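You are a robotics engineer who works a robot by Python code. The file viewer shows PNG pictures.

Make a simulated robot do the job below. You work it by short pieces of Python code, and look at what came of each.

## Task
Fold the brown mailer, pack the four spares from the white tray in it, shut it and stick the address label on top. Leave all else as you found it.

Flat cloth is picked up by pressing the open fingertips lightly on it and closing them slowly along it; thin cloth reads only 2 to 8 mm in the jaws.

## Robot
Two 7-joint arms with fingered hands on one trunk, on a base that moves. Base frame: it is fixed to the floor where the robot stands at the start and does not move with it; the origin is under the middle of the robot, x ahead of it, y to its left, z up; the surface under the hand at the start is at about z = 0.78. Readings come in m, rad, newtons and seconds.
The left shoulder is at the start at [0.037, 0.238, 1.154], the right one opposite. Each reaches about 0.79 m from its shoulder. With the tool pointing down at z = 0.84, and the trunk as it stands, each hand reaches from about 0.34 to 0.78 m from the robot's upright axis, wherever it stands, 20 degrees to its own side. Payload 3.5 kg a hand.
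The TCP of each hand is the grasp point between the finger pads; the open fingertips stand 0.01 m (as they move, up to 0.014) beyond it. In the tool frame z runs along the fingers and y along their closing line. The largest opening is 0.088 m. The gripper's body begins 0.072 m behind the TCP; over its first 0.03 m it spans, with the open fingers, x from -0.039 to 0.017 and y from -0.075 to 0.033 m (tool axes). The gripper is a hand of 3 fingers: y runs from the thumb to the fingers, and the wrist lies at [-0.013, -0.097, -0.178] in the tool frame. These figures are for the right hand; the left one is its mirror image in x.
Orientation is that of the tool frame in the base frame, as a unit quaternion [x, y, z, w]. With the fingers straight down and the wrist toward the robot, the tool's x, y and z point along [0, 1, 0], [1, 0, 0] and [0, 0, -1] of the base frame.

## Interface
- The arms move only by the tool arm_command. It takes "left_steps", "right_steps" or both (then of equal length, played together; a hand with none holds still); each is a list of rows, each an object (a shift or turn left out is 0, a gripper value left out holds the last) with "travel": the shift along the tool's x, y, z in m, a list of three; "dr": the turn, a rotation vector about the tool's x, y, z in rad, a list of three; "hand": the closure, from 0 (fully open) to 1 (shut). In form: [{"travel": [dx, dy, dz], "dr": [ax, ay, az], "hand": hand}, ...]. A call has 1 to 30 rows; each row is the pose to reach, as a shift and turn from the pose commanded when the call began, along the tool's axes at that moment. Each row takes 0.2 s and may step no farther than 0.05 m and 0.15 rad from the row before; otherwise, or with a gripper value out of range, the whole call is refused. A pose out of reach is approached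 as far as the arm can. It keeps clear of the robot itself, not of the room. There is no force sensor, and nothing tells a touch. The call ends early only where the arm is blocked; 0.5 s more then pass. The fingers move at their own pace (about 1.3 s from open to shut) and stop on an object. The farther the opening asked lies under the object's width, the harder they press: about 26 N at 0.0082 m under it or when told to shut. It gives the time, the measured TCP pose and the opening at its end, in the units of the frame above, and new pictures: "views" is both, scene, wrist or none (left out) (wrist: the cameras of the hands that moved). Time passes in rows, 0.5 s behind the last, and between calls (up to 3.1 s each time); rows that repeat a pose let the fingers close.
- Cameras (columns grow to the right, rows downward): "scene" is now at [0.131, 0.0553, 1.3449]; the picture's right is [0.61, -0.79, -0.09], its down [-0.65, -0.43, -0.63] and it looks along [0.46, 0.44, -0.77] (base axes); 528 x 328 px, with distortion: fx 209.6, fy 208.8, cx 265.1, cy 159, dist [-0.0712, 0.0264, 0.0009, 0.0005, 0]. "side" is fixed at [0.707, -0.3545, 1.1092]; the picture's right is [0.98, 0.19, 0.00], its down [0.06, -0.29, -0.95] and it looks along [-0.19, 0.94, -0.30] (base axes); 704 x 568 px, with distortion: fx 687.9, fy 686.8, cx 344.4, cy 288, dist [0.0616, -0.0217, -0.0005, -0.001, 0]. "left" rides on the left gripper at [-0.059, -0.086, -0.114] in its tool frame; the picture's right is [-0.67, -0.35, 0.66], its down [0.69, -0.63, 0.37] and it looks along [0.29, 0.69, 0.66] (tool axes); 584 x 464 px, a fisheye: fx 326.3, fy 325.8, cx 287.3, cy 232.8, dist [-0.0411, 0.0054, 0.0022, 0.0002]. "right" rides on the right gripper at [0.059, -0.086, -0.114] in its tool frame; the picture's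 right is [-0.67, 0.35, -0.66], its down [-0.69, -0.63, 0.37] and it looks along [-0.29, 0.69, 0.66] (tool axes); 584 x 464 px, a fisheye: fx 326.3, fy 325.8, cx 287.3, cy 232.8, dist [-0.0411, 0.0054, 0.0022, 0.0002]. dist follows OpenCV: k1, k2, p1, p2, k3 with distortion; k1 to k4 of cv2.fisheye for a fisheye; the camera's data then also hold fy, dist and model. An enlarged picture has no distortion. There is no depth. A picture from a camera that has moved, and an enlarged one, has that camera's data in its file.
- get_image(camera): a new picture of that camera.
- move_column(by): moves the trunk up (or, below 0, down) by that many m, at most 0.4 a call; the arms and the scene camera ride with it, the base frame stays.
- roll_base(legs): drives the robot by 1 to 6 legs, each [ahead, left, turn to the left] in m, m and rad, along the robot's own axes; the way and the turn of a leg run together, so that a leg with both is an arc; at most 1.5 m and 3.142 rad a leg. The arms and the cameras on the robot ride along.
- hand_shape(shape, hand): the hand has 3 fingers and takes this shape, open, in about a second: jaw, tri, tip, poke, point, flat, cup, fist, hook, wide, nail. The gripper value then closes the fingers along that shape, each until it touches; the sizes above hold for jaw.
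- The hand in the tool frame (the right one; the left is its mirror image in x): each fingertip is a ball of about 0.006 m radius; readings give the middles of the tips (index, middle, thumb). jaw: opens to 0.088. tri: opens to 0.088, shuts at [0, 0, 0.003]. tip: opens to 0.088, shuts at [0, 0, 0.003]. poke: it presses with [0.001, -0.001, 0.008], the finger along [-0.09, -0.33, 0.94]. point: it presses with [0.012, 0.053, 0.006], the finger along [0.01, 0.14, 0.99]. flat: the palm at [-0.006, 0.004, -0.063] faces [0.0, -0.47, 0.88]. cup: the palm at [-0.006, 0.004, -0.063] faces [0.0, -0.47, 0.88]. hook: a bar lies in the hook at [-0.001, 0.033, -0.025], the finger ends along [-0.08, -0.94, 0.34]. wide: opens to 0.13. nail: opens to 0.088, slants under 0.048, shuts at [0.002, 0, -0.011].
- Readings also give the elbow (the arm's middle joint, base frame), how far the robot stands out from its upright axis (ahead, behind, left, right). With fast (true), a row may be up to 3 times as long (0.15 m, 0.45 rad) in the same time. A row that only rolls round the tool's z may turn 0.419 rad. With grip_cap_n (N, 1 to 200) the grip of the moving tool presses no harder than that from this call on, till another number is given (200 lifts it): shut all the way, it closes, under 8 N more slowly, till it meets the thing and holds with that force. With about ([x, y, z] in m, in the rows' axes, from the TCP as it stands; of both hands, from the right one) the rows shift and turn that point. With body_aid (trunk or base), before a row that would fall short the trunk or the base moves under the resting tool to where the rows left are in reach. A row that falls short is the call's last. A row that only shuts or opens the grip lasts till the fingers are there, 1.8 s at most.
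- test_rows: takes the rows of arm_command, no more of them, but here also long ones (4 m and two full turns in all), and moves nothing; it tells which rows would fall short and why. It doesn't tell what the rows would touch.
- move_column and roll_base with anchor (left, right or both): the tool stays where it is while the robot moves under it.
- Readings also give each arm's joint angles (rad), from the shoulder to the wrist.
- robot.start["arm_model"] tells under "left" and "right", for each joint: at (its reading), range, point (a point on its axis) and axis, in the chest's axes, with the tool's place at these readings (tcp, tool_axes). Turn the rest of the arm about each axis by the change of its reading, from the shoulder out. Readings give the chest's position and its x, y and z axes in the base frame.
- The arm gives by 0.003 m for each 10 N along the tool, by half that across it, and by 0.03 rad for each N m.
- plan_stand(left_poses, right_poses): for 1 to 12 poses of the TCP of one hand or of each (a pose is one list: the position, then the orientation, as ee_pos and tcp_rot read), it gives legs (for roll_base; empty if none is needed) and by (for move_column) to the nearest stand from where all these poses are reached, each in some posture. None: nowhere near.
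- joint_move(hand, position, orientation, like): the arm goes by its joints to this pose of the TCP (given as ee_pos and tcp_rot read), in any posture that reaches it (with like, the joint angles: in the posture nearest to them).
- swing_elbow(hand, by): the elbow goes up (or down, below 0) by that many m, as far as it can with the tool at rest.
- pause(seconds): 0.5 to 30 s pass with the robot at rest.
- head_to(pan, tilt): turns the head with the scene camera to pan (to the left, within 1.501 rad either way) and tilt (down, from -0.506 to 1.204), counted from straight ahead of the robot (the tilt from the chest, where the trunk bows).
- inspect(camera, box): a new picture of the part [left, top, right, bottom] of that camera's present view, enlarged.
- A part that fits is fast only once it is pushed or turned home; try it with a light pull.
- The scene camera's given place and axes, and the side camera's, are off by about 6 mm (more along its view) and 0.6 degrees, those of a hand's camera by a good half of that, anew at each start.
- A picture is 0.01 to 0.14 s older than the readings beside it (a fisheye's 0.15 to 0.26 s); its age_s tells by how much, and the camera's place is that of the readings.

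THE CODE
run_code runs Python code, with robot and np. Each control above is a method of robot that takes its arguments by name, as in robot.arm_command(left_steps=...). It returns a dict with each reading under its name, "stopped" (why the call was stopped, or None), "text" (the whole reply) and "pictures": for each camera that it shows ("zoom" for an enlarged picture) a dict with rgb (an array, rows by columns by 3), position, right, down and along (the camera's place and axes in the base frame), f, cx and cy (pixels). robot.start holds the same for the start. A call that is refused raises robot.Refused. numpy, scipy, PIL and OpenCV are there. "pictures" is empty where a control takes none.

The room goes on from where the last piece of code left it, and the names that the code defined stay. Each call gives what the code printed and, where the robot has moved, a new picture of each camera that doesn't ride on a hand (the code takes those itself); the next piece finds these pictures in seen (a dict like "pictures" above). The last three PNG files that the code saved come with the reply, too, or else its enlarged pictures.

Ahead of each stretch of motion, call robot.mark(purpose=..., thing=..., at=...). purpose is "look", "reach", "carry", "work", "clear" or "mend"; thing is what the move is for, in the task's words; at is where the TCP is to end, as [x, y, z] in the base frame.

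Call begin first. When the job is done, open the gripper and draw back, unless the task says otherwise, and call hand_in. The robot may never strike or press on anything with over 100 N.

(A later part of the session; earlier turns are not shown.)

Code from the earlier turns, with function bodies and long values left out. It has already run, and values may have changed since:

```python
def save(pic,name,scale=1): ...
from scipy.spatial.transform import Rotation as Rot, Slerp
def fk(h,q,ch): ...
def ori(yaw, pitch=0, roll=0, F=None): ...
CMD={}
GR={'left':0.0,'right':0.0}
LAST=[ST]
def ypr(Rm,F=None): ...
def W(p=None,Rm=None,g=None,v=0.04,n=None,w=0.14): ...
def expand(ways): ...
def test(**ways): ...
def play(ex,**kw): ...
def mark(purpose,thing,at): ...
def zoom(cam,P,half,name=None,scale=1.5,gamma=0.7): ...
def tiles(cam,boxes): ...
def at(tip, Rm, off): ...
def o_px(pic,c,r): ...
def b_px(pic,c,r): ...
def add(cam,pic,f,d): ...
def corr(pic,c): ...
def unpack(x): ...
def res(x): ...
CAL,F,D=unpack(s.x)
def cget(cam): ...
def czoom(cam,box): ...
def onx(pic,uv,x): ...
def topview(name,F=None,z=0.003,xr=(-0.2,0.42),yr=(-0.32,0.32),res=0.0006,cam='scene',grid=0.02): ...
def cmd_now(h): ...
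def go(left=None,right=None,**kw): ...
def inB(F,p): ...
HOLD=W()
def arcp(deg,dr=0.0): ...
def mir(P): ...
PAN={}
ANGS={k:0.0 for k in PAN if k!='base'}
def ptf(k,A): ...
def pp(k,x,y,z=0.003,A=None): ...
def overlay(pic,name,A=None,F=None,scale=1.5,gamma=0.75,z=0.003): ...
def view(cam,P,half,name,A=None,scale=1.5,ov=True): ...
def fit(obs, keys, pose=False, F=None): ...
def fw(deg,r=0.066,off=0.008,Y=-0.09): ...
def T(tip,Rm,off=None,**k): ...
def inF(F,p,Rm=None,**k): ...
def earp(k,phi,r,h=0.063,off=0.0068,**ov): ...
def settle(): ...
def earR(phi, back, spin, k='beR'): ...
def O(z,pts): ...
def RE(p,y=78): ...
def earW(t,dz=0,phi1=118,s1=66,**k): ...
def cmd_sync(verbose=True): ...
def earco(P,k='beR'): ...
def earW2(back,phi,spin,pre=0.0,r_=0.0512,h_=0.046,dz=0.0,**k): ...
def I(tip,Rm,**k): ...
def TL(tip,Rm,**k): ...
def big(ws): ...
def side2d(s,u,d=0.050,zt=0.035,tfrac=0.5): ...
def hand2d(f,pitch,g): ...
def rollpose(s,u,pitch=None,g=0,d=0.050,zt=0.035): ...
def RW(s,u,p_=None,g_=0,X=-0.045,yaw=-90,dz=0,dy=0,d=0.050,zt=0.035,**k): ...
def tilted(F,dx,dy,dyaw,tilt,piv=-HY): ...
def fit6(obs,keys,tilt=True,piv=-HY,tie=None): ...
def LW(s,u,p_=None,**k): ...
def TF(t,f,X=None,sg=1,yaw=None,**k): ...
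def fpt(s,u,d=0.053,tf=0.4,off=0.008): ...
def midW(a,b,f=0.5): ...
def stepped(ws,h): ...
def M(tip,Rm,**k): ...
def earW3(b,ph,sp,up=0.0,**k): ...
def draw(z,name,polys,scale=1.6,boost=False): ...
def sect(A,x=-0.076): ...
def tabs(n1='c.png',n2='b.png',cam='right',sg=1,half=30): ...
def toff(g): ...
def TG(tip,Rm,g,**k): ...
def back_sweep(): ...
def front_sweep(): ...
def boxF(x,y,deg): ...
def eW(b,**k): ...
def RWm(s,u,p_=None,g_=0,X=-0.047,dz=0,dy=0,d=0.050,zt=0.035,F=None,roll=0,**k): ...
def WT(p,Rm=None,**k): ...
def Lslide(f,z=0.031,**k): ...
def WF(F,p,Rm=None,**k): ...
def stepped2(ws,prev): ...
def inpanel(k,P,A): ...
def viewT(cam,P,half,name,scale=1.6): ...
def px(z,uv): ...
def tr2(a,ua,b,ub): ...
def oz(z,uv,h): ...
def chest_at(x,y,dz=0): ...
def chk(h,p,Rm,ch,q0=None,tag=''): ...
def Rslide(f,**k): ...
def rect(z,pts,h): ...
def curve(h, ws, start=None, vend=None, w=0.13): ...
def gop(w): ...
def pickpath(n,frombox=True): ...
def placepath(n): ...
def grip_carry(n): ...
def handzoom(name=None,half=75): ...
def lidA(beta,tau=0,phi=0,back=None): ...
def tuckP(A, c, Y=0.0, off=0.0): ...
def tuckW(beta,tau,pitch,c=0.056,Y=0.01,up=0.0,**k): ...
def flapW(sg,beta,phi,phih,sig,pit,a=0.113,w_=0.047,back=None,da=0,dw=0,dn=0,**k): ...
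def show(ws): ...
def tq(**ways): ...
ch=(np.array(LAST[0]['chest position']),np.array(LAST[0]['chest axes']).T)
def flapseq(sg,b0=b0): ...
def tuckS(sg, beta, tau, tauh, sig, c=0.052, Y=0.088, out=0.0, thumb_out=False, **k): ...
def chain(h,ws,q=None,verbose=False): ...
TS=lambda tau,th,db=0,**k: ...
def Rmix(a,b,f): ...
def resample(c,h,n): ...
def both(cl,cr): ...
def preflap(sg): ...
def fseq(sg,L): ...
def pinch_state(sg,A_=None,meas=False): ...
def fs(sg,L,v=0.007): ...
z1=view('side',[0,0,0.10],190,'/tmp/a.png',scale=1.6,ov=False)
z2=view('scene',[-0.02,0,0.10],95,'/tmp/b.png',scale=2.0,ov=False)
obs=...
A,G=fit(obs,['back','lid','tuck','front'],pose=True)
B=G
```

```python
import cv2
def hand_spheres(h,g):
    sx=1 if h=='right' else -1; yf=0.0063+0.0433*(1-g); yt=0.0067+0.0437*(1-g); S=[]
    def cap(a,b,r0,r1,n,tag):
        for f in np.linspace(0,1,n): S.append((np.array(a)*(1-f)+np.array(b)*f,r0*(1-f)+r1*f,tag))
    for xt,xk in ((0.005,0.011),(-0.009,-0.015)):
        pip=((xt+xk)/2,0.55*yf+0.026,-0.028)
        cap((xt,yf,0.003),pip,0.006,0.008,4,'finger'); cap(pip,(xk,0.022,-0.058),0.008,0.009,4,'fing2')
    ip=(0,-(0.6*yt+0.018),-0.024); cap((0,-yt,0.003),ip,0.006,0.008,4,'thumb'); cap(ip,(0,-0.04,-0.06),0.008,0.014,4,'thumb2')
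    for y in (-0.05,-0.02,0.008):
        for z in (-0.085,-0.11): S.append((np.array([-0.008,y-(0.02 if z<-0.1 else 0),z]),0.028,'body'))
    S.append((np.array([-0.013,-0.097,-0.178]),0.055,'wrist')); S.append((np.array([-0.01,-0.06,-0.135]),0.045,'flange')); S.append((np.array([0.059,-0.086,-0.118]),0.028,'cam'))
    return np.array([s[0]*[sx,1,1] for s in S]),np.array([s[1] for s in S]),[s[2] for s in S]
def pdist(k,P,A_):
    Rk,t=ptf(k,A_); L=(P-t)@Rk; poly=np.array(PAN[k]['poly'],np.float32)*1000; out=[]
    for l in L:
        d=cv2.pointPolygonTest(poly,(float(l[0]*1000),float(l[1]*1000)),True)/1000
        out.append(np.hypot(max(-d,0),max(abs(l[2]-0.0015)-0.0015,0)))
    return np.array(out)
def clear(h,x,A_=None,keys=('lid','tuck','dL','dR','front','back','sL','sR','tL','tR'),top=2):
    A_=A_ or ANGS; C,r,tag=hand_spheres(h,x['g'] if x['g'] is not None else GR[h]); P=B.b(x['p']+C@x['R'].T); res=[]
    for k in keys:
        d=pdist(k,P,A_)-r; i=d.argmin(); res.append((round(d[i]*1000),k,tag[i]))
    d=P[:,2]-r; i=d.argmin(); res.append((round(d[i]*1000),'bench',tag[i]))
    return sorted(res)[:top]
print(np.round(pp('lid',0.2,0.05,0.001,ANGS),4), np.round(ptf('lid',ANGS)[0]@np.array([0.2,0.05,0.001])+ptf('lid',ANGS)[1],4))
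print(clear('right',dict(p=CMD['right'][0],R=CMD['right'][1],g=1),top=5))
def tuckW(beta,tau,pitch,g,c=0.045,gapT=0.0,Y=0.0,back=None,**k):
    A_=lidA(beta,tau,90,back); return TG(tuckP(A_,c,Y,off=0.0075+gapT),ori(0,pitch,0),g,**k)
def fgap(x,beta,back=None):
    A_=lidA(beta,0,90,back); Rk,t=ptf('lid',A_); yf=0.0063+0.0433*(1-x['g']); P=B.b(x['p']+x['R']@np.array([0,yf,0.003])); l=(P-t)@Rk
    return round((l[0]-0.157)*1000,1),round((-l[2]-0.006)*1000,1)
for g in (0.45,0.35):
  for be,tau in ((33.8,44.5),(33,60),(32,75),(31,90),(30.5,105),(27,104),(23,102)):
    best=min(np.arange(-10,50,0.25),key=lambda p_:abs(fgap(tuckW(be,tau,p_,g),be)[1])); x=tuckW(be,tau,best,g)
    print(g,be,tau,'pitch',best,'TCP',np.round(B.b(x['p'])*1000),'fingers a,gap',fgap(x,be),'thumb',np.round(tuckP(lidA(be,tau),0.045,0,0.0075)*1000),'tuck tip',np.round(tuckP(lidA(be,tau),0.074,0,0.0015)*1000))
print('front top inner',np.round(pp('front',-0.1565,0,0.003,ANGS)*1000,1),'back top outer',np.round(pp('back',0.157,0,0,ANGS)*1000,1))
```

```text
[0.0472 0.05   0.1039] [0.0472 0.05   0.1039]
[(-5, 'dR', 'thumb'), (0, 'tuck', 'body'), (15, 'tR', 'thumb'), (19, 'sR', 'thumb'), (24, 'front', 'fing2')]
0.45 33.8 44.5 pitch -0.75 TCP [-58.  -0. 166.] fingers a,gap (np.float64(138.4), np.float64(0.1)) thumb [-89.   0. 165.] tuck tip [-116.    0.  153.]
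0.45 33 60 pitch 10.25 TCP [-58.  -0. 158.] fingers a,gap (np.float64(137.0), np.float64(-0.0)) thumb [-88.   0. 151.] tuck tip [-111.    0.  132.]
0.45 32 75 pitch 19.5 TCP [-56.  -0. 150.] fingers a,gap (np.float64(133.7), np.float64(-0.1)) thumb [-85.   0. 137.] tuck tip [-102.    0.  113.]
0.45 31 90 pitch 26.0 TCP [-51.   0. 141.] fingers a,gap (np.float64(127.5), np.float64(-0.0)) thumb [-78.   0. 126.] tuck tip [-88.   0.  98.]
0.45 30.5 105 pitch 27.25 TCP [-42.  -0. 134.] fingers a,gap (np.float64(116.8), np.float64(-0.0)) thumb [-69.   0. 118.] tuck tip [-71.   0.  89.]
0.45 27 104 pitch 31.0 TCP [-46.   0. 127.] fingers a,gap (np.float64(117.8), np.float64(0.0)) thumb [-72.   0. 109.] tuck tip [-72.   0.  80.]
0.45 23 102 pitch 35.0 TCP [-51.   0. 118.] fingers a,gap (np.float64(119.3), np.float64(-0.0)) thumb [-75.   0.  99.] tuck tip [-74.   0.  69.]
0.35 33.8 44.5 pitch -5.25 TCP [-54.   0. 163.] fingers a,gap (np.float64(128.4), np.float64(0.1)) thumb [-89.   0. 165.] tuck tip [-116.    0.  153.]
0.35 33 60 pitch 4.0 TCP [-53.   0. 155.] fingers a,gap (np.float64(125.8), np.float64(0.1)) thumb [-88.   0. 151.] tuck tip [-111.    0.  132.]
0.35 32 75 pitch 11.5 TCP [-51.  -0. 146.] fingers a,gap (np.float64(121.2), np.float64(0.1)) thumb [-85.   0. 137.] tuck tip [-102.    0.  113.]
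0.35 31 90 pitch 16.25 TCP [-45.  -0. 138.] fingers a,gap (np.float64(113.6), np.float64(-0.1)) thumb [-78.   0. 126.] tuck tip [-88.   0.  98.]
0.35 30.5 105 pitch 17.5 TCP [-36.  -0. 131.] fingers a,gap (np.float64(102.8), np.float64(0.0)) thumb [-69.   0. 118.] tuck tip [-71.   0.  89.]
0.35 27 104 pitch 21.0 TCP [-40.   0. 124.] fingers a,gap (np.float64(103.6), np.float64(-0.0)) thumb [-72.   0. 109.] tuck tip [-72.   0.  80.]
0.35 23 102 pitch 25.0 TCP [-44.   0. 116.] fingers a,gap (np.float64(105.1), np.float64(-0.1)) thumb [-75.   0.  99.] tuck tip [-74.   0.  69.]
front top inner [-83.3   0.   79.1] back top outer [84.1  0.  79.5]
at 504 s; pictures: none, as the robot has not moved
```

```python
p0=B.b(CMD['right'][0]); R0=CMD['right'][1]
xg=tuckW(33.8,44.5,0,0.45,gapT=0.001); pg=B.b(xg['p']); Rg=xg['R']
print(np.round(p0*1000,1),np.round(pg*1000,1),fgap(xg,33.8), np.degrees(Rot.from_matrix(Rg@R0.T).magnitude()))
rel=[W(p0+[0,-0.002,0],R0,g=0.8,n=1),W(p0+[0,-0.002,0],R0,g=0.8,n=1)]
ws=[W(p0+[-0.030,-0.006,-0.001],R0,0.8,v=0.012),W(p0+[-0.040,-0.032,0.003],Rmix(R0,Rg,0.04),0.8,v=0.02),W([-0.078,-0.165,0.145],Rmix(R0,Rg,0.3),0.7,v=0.03),W([-0.07,-0.145,0.195],Rmix(R0,Rg,0.62),0.55,v=0.035),W([-0.06,-0.06,0.205],Rmix(R0,Rg,0.9),0.45,v=0.04),W(pg+[0,-0.004,0.022],Rg,0.45,v=0.03),W(pg+[0,0,0.003],Rg,0.45,v=0.008)]
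cr=curve('right',ws,start=dict(p=rel[-1]['p'],R=R0,g=0.8))
print(len(cr),tq(right=rel+cr))
for x in cr: print(np.round(B.b(x['p'])*1000).astype(int),round(x['g'],2),clear('right',x,top=3))
```

```text
[ -36.  -105.6  103.5] [-58.4   0.  167.6] (np.float64(139.5), np.float64(1.4)) 118.26399412117556
22 right hand would fall short: row 9, 10, 11, 12, 13, 14, 15, 16, 17, 18, 19, 20, 21, 22, 23, 24 (row 9: joint 4 at its end (1 is at the shoulder); shor
[ -49 -109  103] 0.8 [(6, 'dR', 'finger'), (6, 'tuck', 'fing2'), (13, 'tR', 'thumb')]
[ -61 -110  102] 0.8 [(7, 'dR', 'finger'), (8, 'tuck', 'fing2'), (13, 'tR', 'thumb')]
[ -70 -118  103] 0.8 [(10, 'tuck', 'fing2'), (11, 'dR', 'finger'), (16, 'tR', 'thumb')]
[ -76 -138  107] 0.8 [(14, 'tuck', 'finger'), (18, 'tR', 'finger'), (19, 'front', 'finger')]
[ -77 -148  113] 0.8 [(13, 'tuck', 'finger'), (27, 'dR', 'finger'), (27, 'tR', 'finger')]
[ -78 -157  123] 0.8 [(17, 'tuck', 'finger'), (35, 'dR', 'finger'), (39, 'tR', 'finger')]
[ -78 -163  134] 0.73 [(15, 'tuck', 'finger'), (38, 'dR', 'finger'), (38, 'lid', 'finger')]
[ -78 -165  144] 0.73 [(18, 'tuck', 'finger'), (38, 'lid', 'finger'), (40, 'dR', 'finger')]
[ -78 -164  155] 0.67 [(23, 'tuck', 'finger'), (34, 'lid', 'finger'), (38, 'dR', 'finger')]
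[ -76 -162  166] 0.67 [(28, 'tuck', 'finger'), (31, 'lid', 'finger'), (36, 'dR', 'finger')]
[ -75 -158  178] 0.61 [(28, 'lid', 'finger'), (30, 'tuck', 'finger'), (34, 'dR', 'finger')]
[ -72 -152  188] 0.61 [(30, 'lid', 'finger'), (32, 'tuck', 'finger'), (36, 'dR', 'finger')]
[ -70 -146  194] 0.56 [(30, 'lid', 'finger'), (33, 'tuck', 'finger'), (37, 'dR', 'finger')]
[ -68 -137  198] 0.56 [(30, 'lid', 'finger'), (31, 'tuck', 'finger'), (37, 'dR', 'finger')]
[ -66 -120  201] 0.56 [(31, 'lid', 'finger'), (31, 'tuck', 'finger'), (38, 'dR', 'finger')]
[-63 -99 203] 0.49 [(29, 'tuck', 'thumb'), (34, 'lid', 'finger'), (44, 'dR', 'finger')]
[-61 -75 205] 0.49 [(32, 'tuck', 'thumb'), (35, 'lid', 'finger'), (52, 'dR', 'finger')]
[-60 -49 204] 0.45 [(33, 'tuck', 'thumb'), (34, 'lid', 'finger'), (66, 'dR', 'finger')]
[-59 -14 195] 0.45 [(25, 'lid', 'finger'), (25, 'tuck', 'finger'), (90, 'dR', 'finger')]
[-58  -3 186] 0.45 [(17, 'lid', 'finger'), (18, 'tuck', 'finger'), (96, 'dR', 'finger')]
[-58  -1 178] 0.45 [(10, 'lid', 'finger'), (11, 'tuck', 'thumb'), (91, 'front', 'thumb')]
[-58   0 171] 0.45 [(3, 'tuck', 'thumb'), (4, 'lid', 'finger'), (83, 'front', 'thumb')]
at 504 s; pictures: scene, side
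```

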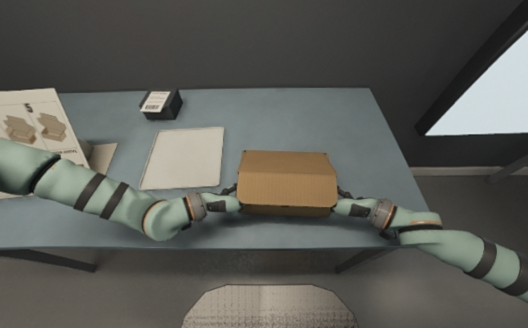

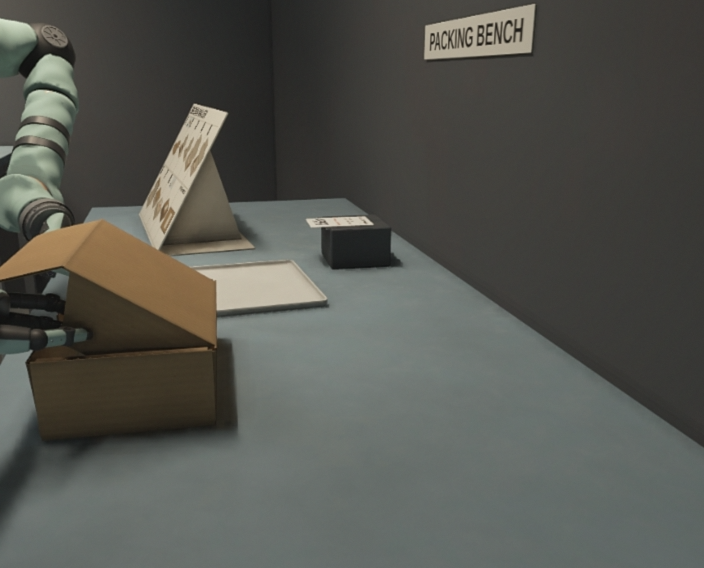

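```python
ch=(np.array(LAST[0]['chest position']),np.array(LAST[0]['chest axes']).T) if False else ch
print(LAST[0]['chest position'],LAST[0]['chest axes'])
def wd(h,x):
    sx=1 if h=='right' else -1
    sh=fk(h,LAST[0][h+'_joint angles'],ch)[2][1]; return round(float(np.linalg.norm(x['p']+x['R']@np.array([-0.013*sx,-0.097,-0.178])-sh)),3)
ws=[W(p0+[-0.030,-0.006,-0.001],R0,0.8,v=0.012),W(p0+[-0.038,-0.032,0.003],ori(82,24,-66),0.8,v=0.02),W([-0.066,-0.162,0.145],ori(76,18,-44),0.7,v=0.03),W([-0.056,-0.14,0.192],ori(62,8,-22),0.55,v=0.035),W([-0.052,-0.06,0.203],ori(28,1,-6),0.45,v=0.04),W(pg+[0,-0.006,0.022],ori(4,0,0),0.45,v=0.03),W(pg+[0,0,0.002],Rg,0.45,v=0.008)]
cr=curve('right',ws,start=dict(p=rel[-1]['p'],R=R0,g=0.8),w=0.14)
print(len(cr),tq(right=rel+cr))
for x in cr: print(np.round(B.b(x['p'])*1000).astype(int),round(x['g'],2),wd('right',x),clear('right',x,top=2))
```

```text
[-0.0602, 0.1701, 1.1472] [[0.8996, 0.4127, -0.1427], [-0.4169, 0.9089, 0.0005], [0.1299, 0.059, 0.9898]]
22 right hand would fall short: row 10, 11, 12, 13, 14, 15, 16, 17, 18, 19, 20, 21, 22, 23, 24 (row 10: joint 4 at its end (1 is at the shoulder); short 
[ -50 -109  103] 0.8 0.294 [(6, 'dR', 'finger'), (6, 'tuck', 'fing2')]
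[ -61 -110  102] 0.8 0.287 [(7, 'dR', 'finger'), (8, 'tuck', 'fing2')]
[ -69 -116  103] 0.8 0.279 [(9, 'tuck', 'fing2'), (10, 'dR', 'finger')]
[ -74 -138  106] 0.8 0.271 [(14, 'tuck', 'finger'), (17, 'tR', 'finger')]
[ -72 -149  115] 0.8 0.257 [(12, 'tuck', 'finger'), (24, 'dR', 'finger')]
[ -69 -158  129] 0.74 0.243 [(15, 'tuck', 'finger'), (28, 'dR', 'finger')]
[ -66 -162  143] 0.74 0.232 [(16, 'tuck', 'finger'), (28, 'lid', 'finger')]
[ -64 -161  156] 0.67 0.222 [(18, 'tuck', 'finger'), (23, 'lid', 'finger')]
[ -61 -156  171] 0.67 0.215 [(20, 'lid', 'finger'), (20, 'tuck', 'finger')]
[ -58 -149  184] 0.59 0.215 [(16, 'lid', 'finger'), (19, 'tuck', 'finger')]
[ -56 -141  192] 0.59 0.222 [(19, 'lid', 'finger'), (20, 'tuck', 'finger')]
[ -55 -130  195] 0.53 0.223 [(21, 'tuck', 'finger'), (22, 'lid', 'finger')]
[ -53 -116  198] 0.53 0.227 [(25, 'lid', 'finger'), (25, 'tuck', 'finger')]
[-52 -98 201] 0.53 0.235 [(28, 'lid', 'finger'), (28, 'tuck', 'finger')]
[-52 -80 202] 0.47 0.246 [(30, 'tuck', 'thumb'), (31, 'lid', 'finger')]
[-52 -62 203] 0.47 0.26 [(31, 'lid', 'finger'), (31, 'tuck', 'finger')]
[-54 -44 202] 0.45 0.269 [(31, 'lid', 'finger'), (31, 'tuck', 'finger')]
[-56 -23 197] 0.45 0.28 [(26, 'lid', 'finger'), (27, 'tuck', 'finger')]
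[-58  -8 191] 0.45 0.291 [(21, 'lid', 'finger'), (21, 'tuck', 'finger')]
[-59  -4 186] 0.45 0.296 [(16, 'lid', 'finger'), (17, 'tuck', 'finger')]
[-59  -1 178] 0.45 0.299 [(10, 'lid', 'finger'), (10, 'tuck', 'thumb')]
[-58   0 170] 0.45 0.302 [(2, 'tuck', 'thumb'), (3, 'lid', 'finger')]
at 504 s; pictures: scene, side
```

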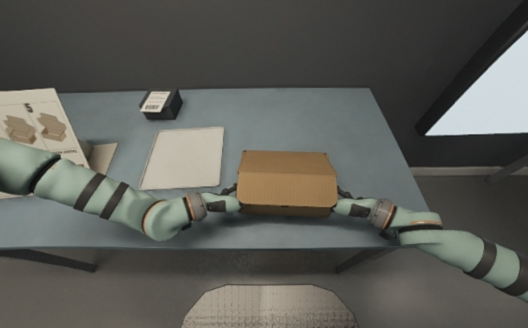

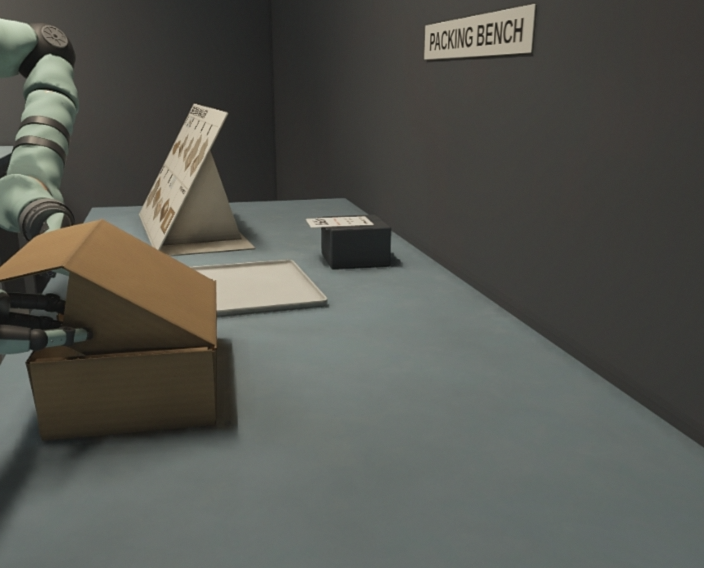

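```python
ws=[W(p0+[-0.029,-0.006,-0.001],R0,0.8,v=0.012),W(p0+[-0.033,-0.034,0.002],ori(84,24,-66),0.8,v=0.02),W([-0.040,-0.160,0.135],ori(85,18,-45),0.7,v=0.03),W([-0.025,-0.135,0.182],ori(76,7,-20),0.55,v=0.035),W([-0.036,-0.062,0.198],ori(40,0,-4),0.45,v=0.04),W(pg+[0.001,-0.008,0.022],ori(7,0,0),0.45,v=0.03),W(pg+[0,0,0.002],Rg,0.45,v=0.008)]
cr=curve('right',ws,start=dict(p=rel[-1]['p'],R=R0,g=0.8),w=0.14)
print(len(cr),tq(right=rel+cr))
for x in cr: print(np.round(B.b(x['p'])*1000).astype(int),round(x['g'],2),wd('right',x),clear('right',x,top=2))
fold=[tuckW(33,60,10,0.45),tuckW(32,75,19.5,0.45),tuckW(31,90,26,0.45),tuckW(30.5,105,27,0.45),tuckW(23,102,35,0.45)]
print(tq(right=rel+cr+fold)); print([wd('right',x) for x in fold])
```

```text
23 every row is in reach
[ -51 -109  103] 0.8 0.293 [(6, 'dR', 'finger'), (6, 'tuck', 'fing2')]
[ -62 -111  102] 0.8 0.286 [(8, 'dR', 'finger'), (8, 'tuck', 'fing2')]
[ -67 -118  103] 0.8 0.282 [(8, 'dR', 'finger'), (10, 'tuck', 'fing2')]
[ -69 -140  106] 0.8 0.28 [(16, 'dR', 'finger'), (16, 'tR', 'finger')]
[ -61 -151  113] 0.8 0.274 [(16, 'tuck', 'finger'), (21, 'dR', 'finger')]
[ -48 -158  126] 0.73 0.276 [(17, 'tuck', 'finger'), (20, 'dR', 'finger')]
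[ -39 -160  138] 0.73 0.276 [(15, 'lid', 'finger'), (16, 'dR', 'finger')]
[ -33 -156  151] 0.65 0.272 [(8, 'lid', 'finger'), (11, 'dR', 'finger')]
[ -28 -149  165] 0.65 0.272 [(8, 'lid', 'finger'), (9, 'dR', 'finger')]
[ -25 -141  177] 0.58 0.278 [(13, 'lid', 'finger'), (14, 'dR', 'finger')]
[ -25 -132  184] 0.58 0.281 [(19, 'lid', 'finger'), (21, 'dR', 'finger')]
[ -26 -121  188] 0.52 0.276 [(24, 'lid', 'finger'), (26, 'tuck', 'finger')]
[ -28 -106  192] 0.52 0.274 [(21, 'lid', 'thumb'), (25, 'tuck', 'thumb')]
[-31 -91 195] 0.52 0.274 [(18, 'lid', 'thumb'), (19, 'tuck', 'thumb')]
[-33 -76 197] 0.47 0.278 [(22, 'lid', 'thumb'), (22, 'tuck', 'thumb')]
[-36 -61 198] 0.45 0.283 [(24, 'tuck', 'thumb'), (26, 'lid', 'thumb')]
[-41 -47 197] 0.45 0.281 [(25, 'tuck', 'thumb'), (30, 'lid', 'thumb')]
[-47 -32 196] 0.45 0.281 [(25, 'tuck', 'thumb'), (28, 'lid', 'finger')]
[-53 -18 193] 0.45 0.284 [(24, 'lid', 'finger'), (24, 'tuck', 'thumb')]
[-57  -9 190] 0.45 0.29 [(20, 'lid', 'finger'), (21, 'tuck', 'finger')]
[-58  -5 186] 0.45 0.294 [(17, 'lid', 'finger'), (18, 'tuck', 'finger')]
[-58  -1 179] 0.45 0.298 [(11, 'lid', 'finger'), (11, 'tuck', 'thumb')]
[-58   0 170] 0.45 0.302 [(2, 'tuck', 'thumb'), (3, 'lid', 'finger')]
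right hand would fall short: row 28 (row 28: joint 6, 7 at its end (1 is at the shoulder); short by 0.002 m and 0.052 rad; another posture of the arm 
[0.285, 0.278, 0.281, 0.289, 0.295]
at 504 s; pictures: scene, side
```

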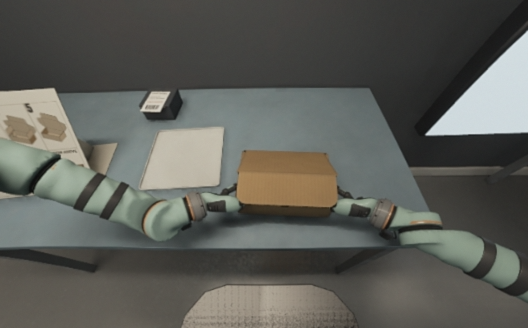

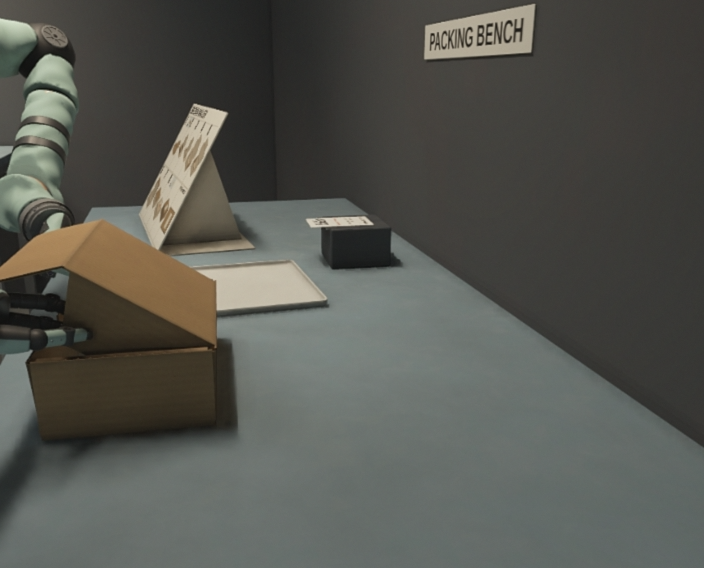

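```python
def tuckW(beta,tau,pitch,g,c=0.045,gapT=0.0,Y=0.0,back=None,hd=None,**k):
    hd=HD if hd is None else hd
    A_=lidA(beta,tau,90,back); return TG(tuckP(A_,c,Y,off=0.0075+gapT),ori(hd,pitch,0),g,**k)
def fgap(x,beta,back=None):
    A_=lidA(beta,0,90,back); Rk,t=ptf('lid',A_); yf=0.0063+0.0433*(1-x['g']); o=[]
    for xt in (0.005,-0.009):
        P=B.b(x['p']+x['R']@np.array([xt,yf,0.003])); l=(P-t)@Rk; o.append((round((-l[2]-0.006)*1000,1),round((l[0]-0.157)*1000,1)))
    return min(o)[::-1]
def tuckF(beta,tau,g,gapF=0.0,**k):
    best=min(np.arange(-15,50,0.25),key=lambda p_:abs(fgap(tuckW(beta,tau,p_,g,**k),beta,k.get('back'))[1]-gapF*1000)); return tuckW(beta,tau,best,g,**k)
def pathR(g):
    xg=tuckF(33.8,44.5,g,gapF=0.001,gapT=0.001); pg=B.b(xg['p']); Rg=xg['R']
    ws=[W(p0+[-0.029,-0.006,-0.001],R0,0.8,v=0.012),W(p0+[-0.033,-0.034,0.002],ori(84,24,-66),0.8,v=0.02),W([-0.040,-0.165,0.137],ori(85,18,-45),0.7,v=0.03),W([-0.025,-0.138,0.186],ori(76,7,-20),0.55,v=0.035),W([-0.036,-0.062,0.198],ori(44,0,-4),g,v=0.04),W(pg+[0.001,-0.008,0.022],ori(HD+6,-2,0),g,v=0.03),W(pg+[0,0,0.001],Rg,g,v=0.008)]
    return curve('right',ws,start=dict(p=rel[-1]['p'],R=R0,g=0.8),w=0.14)
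for HD,g in ((0,0.38),(12,0.42),(12,0.38),(20,0.42)):
    cr=pathR(g); fold=[tuckF(be,ta,g) for be,ta in ((33,60),(32,75),(31,90),(30.5,105),(23,102))]
    press=[W([-0.09,0,0.10],ori(HD,18,0),0.1),W([-0.10,0,0.075],ori(HD,15,0),0.1)]
    print(HD,g,len(cr),[ypr(x['R'])[1] for x in fold],tq(right=rel+cr+fold+press), chain('right',cr+fold+press)[-8:])
```

```text
0 0.38 23 [np.float64(5.5), np.float64(13.5), np.float64(18.8), np.float64(20.0), np.float64(27.5)] every row is in reach [(0, 0.22, 4), (0, 0.16, 4), (0, 0.01, 7), (0, 0.0, 7), (0, 0.02, 7), (0, 0.0, 7), (0, 0.0, 6), (0, 0.06, 6)]
12 0.42 22 [np.float64(9.8), np.float64(18.5), np.float64(24.5), np.float64(25.5), np.float64(32.8)] every row is in reach [(0, 0.17, 4), (0, 0.09, 4), (0, 0.06, 4), (0, 0.07, 4), (0, 0.11, 4), (0, 0.13, 4), (0, 0.06, 4), (0, 0.09, 4)]
12 0.38 22 [np.float64(7.0), np.float64(15.0), np.float64(20.5), np.float64(21.5), np.float64(28.8)] every row is in reach [(0, 0.2, 4), (0, 0.12, 4), (0, 0.09, 4), (0, 0.09, 4), (0, 0.12, 4), (0, 0.13, 4), (0, 0.06, 4), (0, 0.09, 4)]
20 0.42 21 [np.float64(11.8), np.float64(20.8), np.float64(26.8), np.float64(28.0), np.float64(34.5)] every row is in reach [(0, 0.14, 4), (0, 0.06, 4), (0, 0.03, 4), (0, 0.04, 4), (0, 0.07, 4), (0, 0.1, 4), (0, 0.03, 4), (0, 0.06, 4)]
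at 504 s; pictures: scene, side
```

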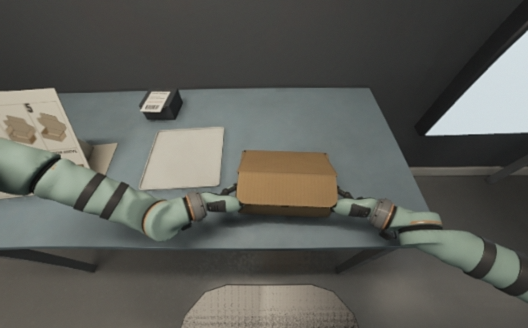

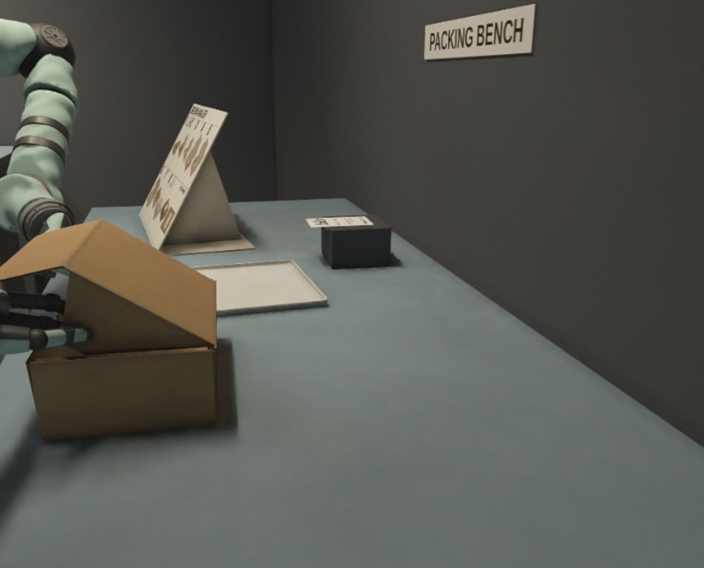

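```python
HD=10; gR=0.39
xg=tuckF(33.8,44.5,gR,gapF=0.001,gapT=0.001); pg=B.b(xg['p']); Rg=xg['R']
ws=[W(p0+[-0.029,-0.006,-0.001],R0,0.8,v=0.012),W(p0+[-0.033,-0.034,0.002],ori(84,24,-66),0.8,v=0.02),W([-0.040,-0.165,0.137],ori(85,18,-45),0.7,v=0.03),W([-0.025,-0.138,0.186],ori(76,7,-20),0.55,v=0.035),W([-0.036,-0.062,0.198],ori(44,0,-4),gR,v=0.04),W(pg+[0.001,-0.008,0.022],ori(HD+6,-2,0),gR,v=0.03),W(pg+[0,0,0.008],Rg,gR,v=0.008)]
cr=curve('right',ws,start=dict(p=rel[-1]['p'],R=R0,g=0.8),w=0.14)
print(len(cr),tq(right=rel+cr),min(clear('right',x,top=1)[0] for x in cr[3:-2]))
mark('reach','tuck flap of the mailer lid',pg)
r=go(left=[HOLD],right=rel+cr)
z1=view('side',[-0.02,0,0.11],190,'/tmp/a.png',scale=1.6)
z2=view('scene',[-0.02,0,0.10],95,'/tmp/b.png',scale=2.0)
```

```text
21 every row is in reach (12, 'lid', 'finger')
left B [-38.7 104.2  99.3] ypr [-91.3  18.8  69.3] err [ 0.4  2.4 -0.2] [-0.4  0.2  0.4] gap 0.0008 q [ 1.45  1.04 -2.11  2.23 -0.96 -0.9   1.36]
    tipsB [[-38.0, 101.0, 94.1], [-35.5, 107.2, 107.7], [-35.7, 113.3, 93.3]] tool [[-4.6, 2.2, 3.4], [8.9, -2.9, -1.1], [-4.6, -10.2, 1.5]]
right B [-57.7   6.  176. ] ypr [10.  -2.1  0.2] err [-1.4  0.2  1.8] [ 0.2 -0.4  0. ] gap 0.0544 q [ 1.54  0.78 -1.3   2.34  1.57 -2.01  2.42]
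    tipsB [[-26.5, 16.1, 171.7], [-23.3, 2.9, 172.6], [-91.3, -0.0, 173.6]] tool [[4.5, 32.6, 3.1], [-9.0, 33.4, 2.2], [-0.1, -34.0, 3.6]]
at 509 s; pictures: scene, side, a.png, b.png
```

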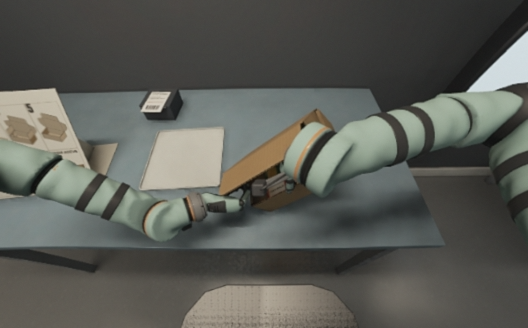

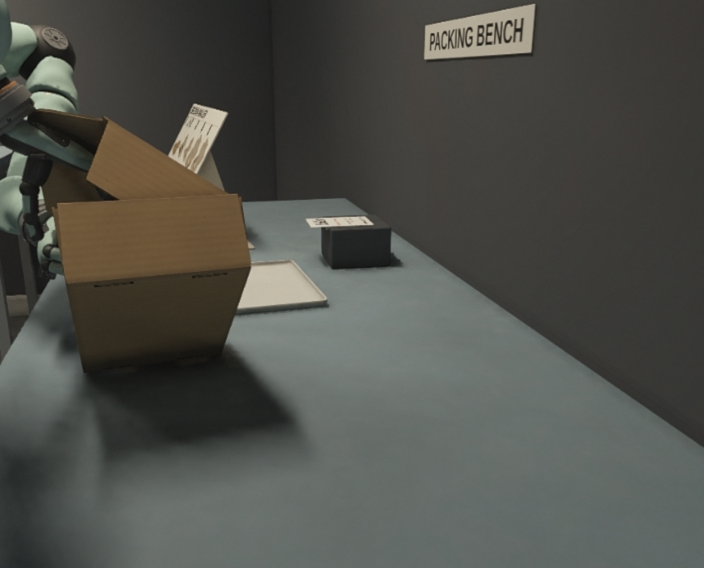

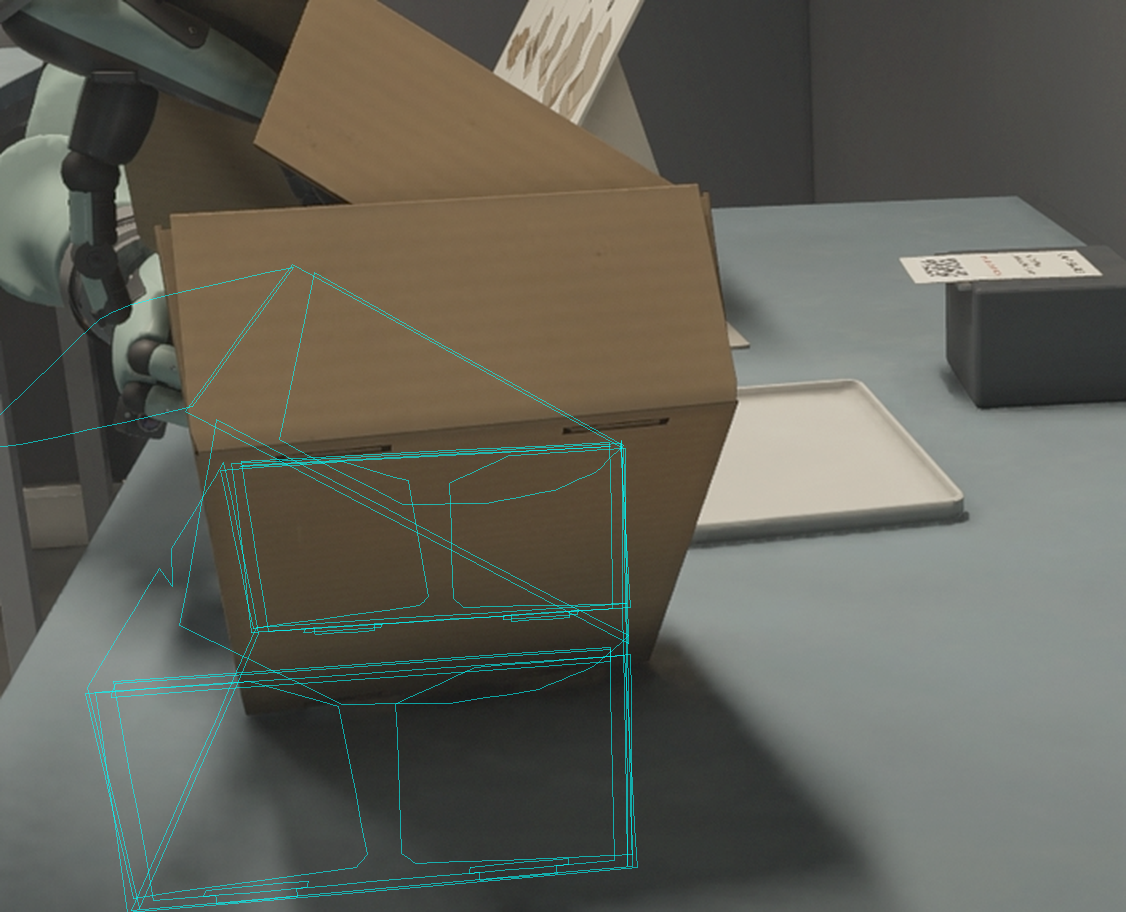

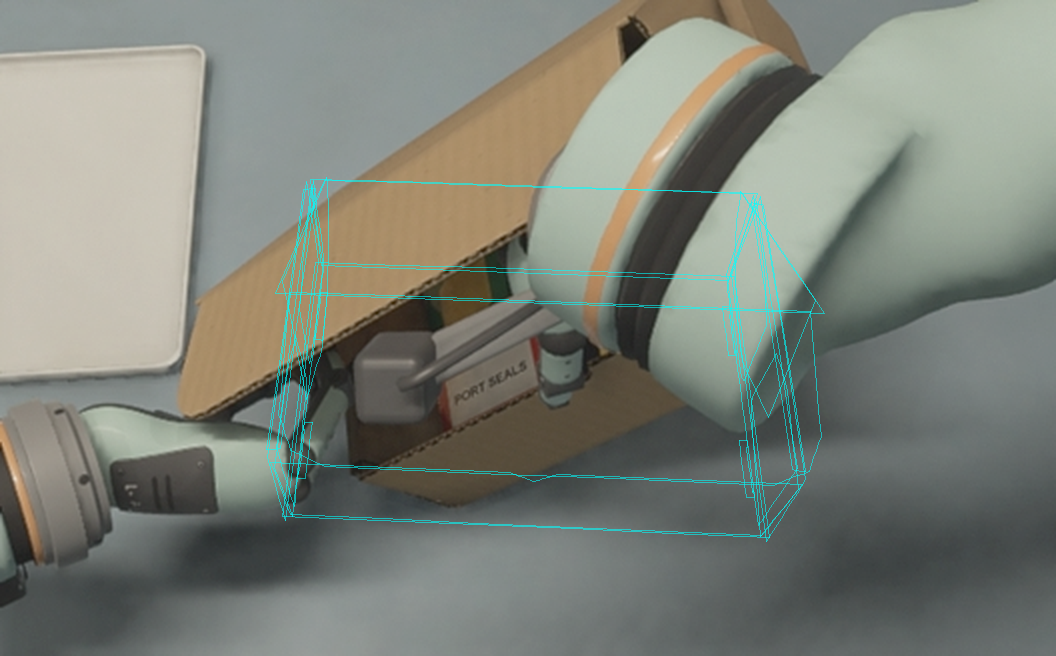

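```python
s1=robot.inspect(camera='side',box=[0,60,330,440])['pictures']['zoom']; save(s1,'/tmp/a.png',1.6)
pl=robot.get_image(camera='left')['pictures']['left']; save(pl,'/tmp/b.png',1.7)
pr=robot.get_image(camera='right')['pictures']['right']; save(pr,'/tmp/c.png',1.7)
print(LAST[0]['text'][:1500])
```

```text
clock: 509.5
left_ee_pos: [0.2729, 0.3898, 0.8783]
left_tcp_rot: [0.815, 0.052, 0.576, 0.033]
left_finger_gap: 0.0008
left_shape: jaw
left_fingertips: [[-0.0046, 0.0022, 0.0034], [0.0089, -0.0029, -0.0011], [-0.0046, -0.0102, 0.0015]]
left_joint angles: [1.452, 1.038, -2.112, 2.227, -0.965, -0.902, 1.365]
left_elbow: [0.0288, 0.6803, 1.1367]
right_ee_pos: [0.2915, 0.2915, 0.955]
right_tcp_rot: [0.487, 0.873, -0.015, -0.01]
right_finger_gap: 0.0544
right_shape: jaw
right_fingertips: [[0.0045, 0.0326, 0.0031], [-0.009, 0.0334, 0.0022], [-0.0001, -0.034, 0.0036]]
right_joint angles: [1.536, 0.775, -1.302, 2.344, 1.567, -2.012, 2.421]
right_elbow: [0.3893, 0.0002, 1.1497]
left joints allow a turn about the tool's z of: [1.571, -3.491]
right joints allow a turn about the tool's z of: [0.524, -2.793]
trunk travel left (down, up): [-0.226, 0.228]
robot x, y, heading: [-0.0719, 0.1642, 0.426]
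stands out: [0.448, 0.262, 0.5, 0.403]
chest position: [-0.0629, 0.1706, 1.1484]
chest axes: [[0.8998, 0.4127, -0.1417], [-0.417, 0.9089, -0.0005], [0.1286, 0.0596, 0.9899]]
head pan, tilt: [0.0, 0.799]
at 509 s; pictures: a.png, b.png, c.png
```

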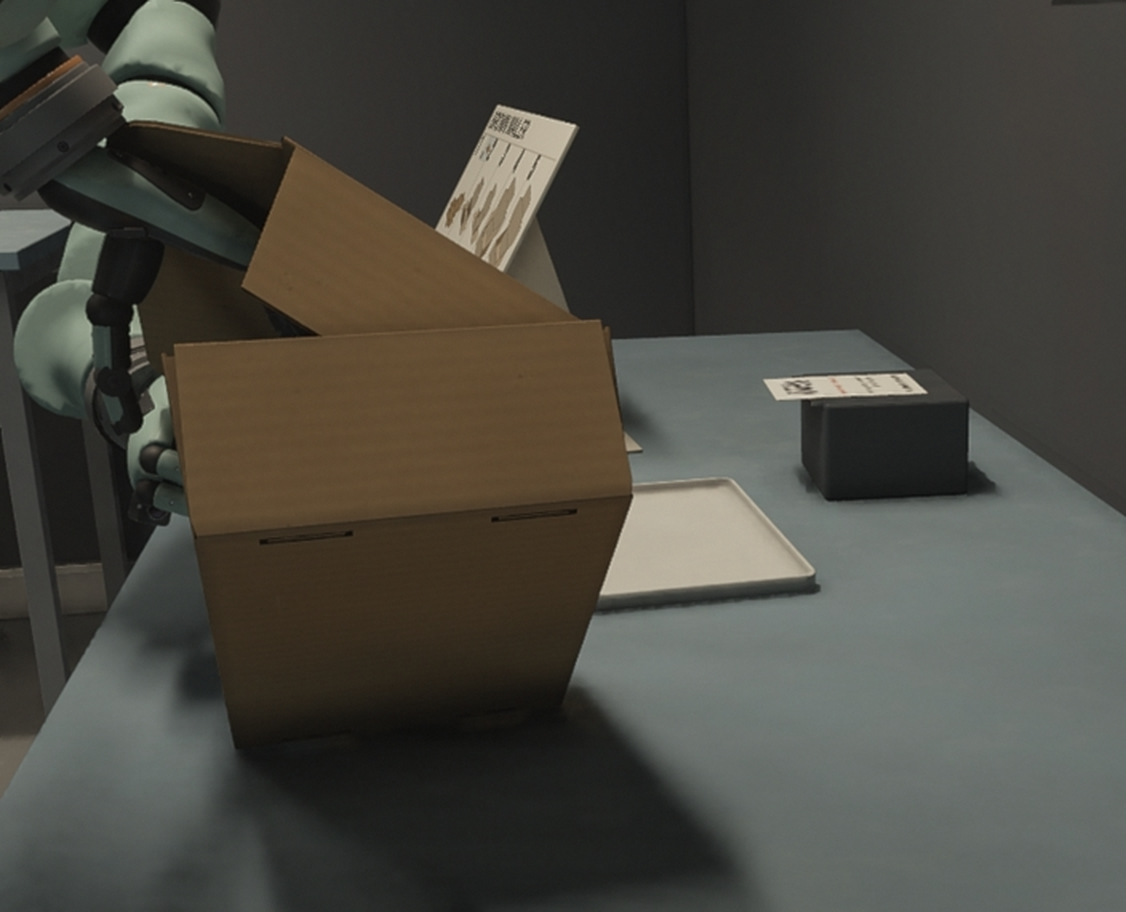

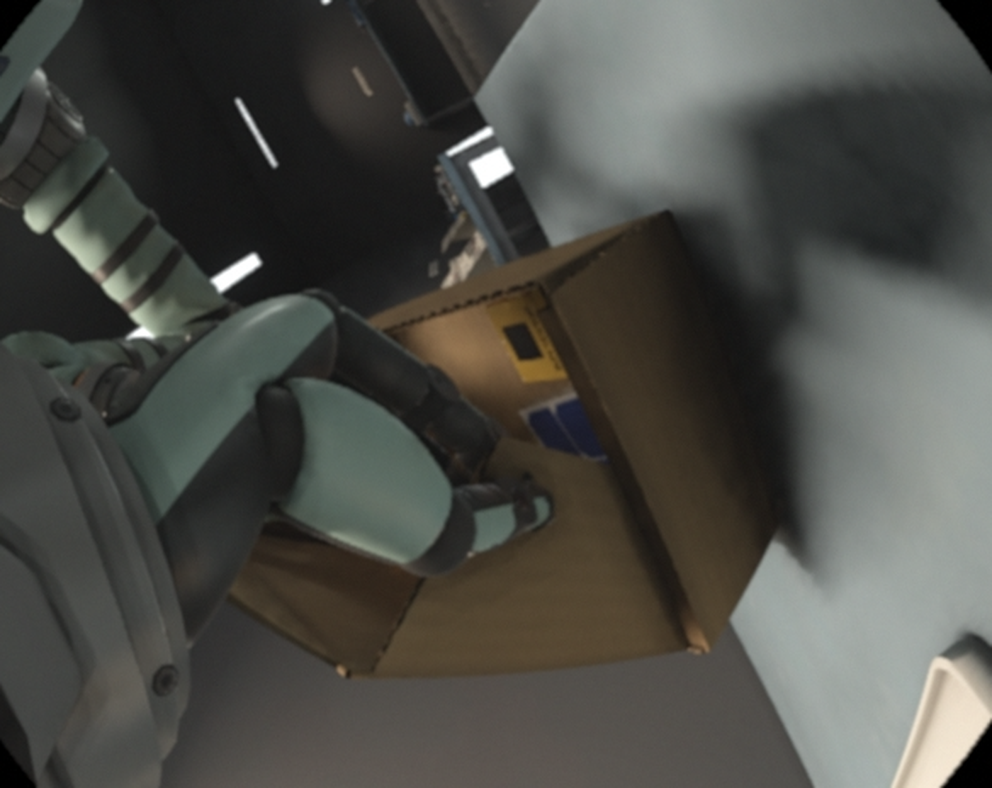

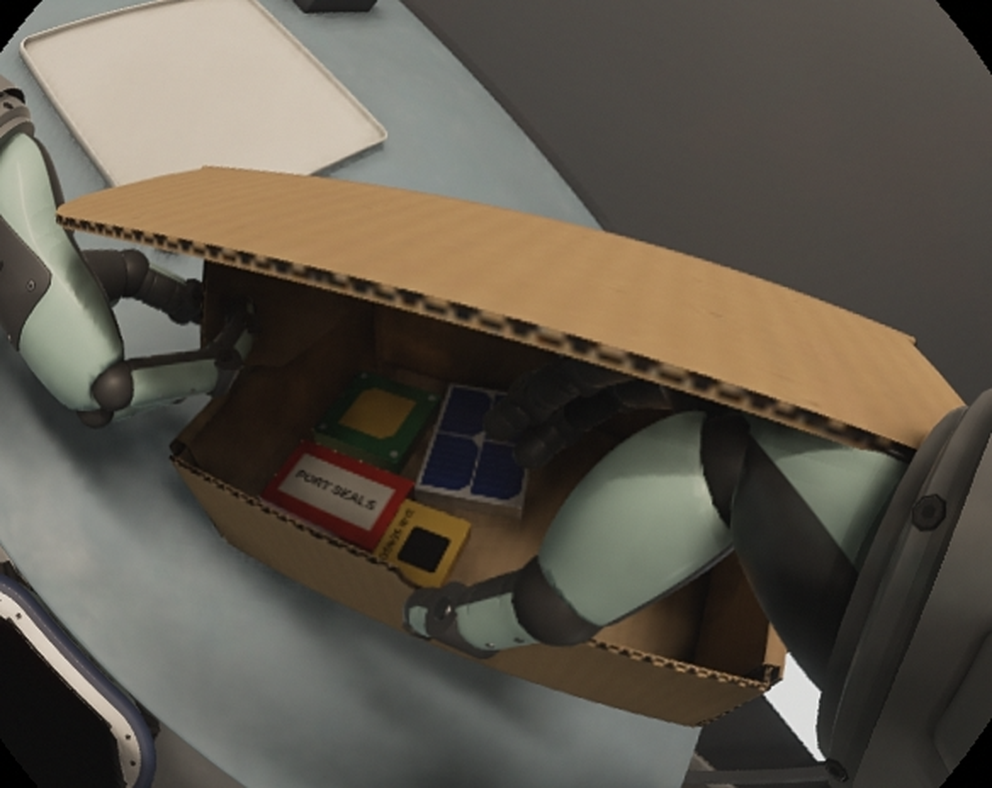

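```python
z1=view('side',[-0.01,0,0.14],200,'/tmp/a.png',scale=1.6,ov=False)
z2=view('scene',[-0.02,0,0.14],100,'/tmp/b.png',scale=2.0,ov=False)
print(CAL.keys())
```

```text
dict_keys(['side', 'scene', 'left', 'right'])
at 509 s; pictures: a.png, b.png
```

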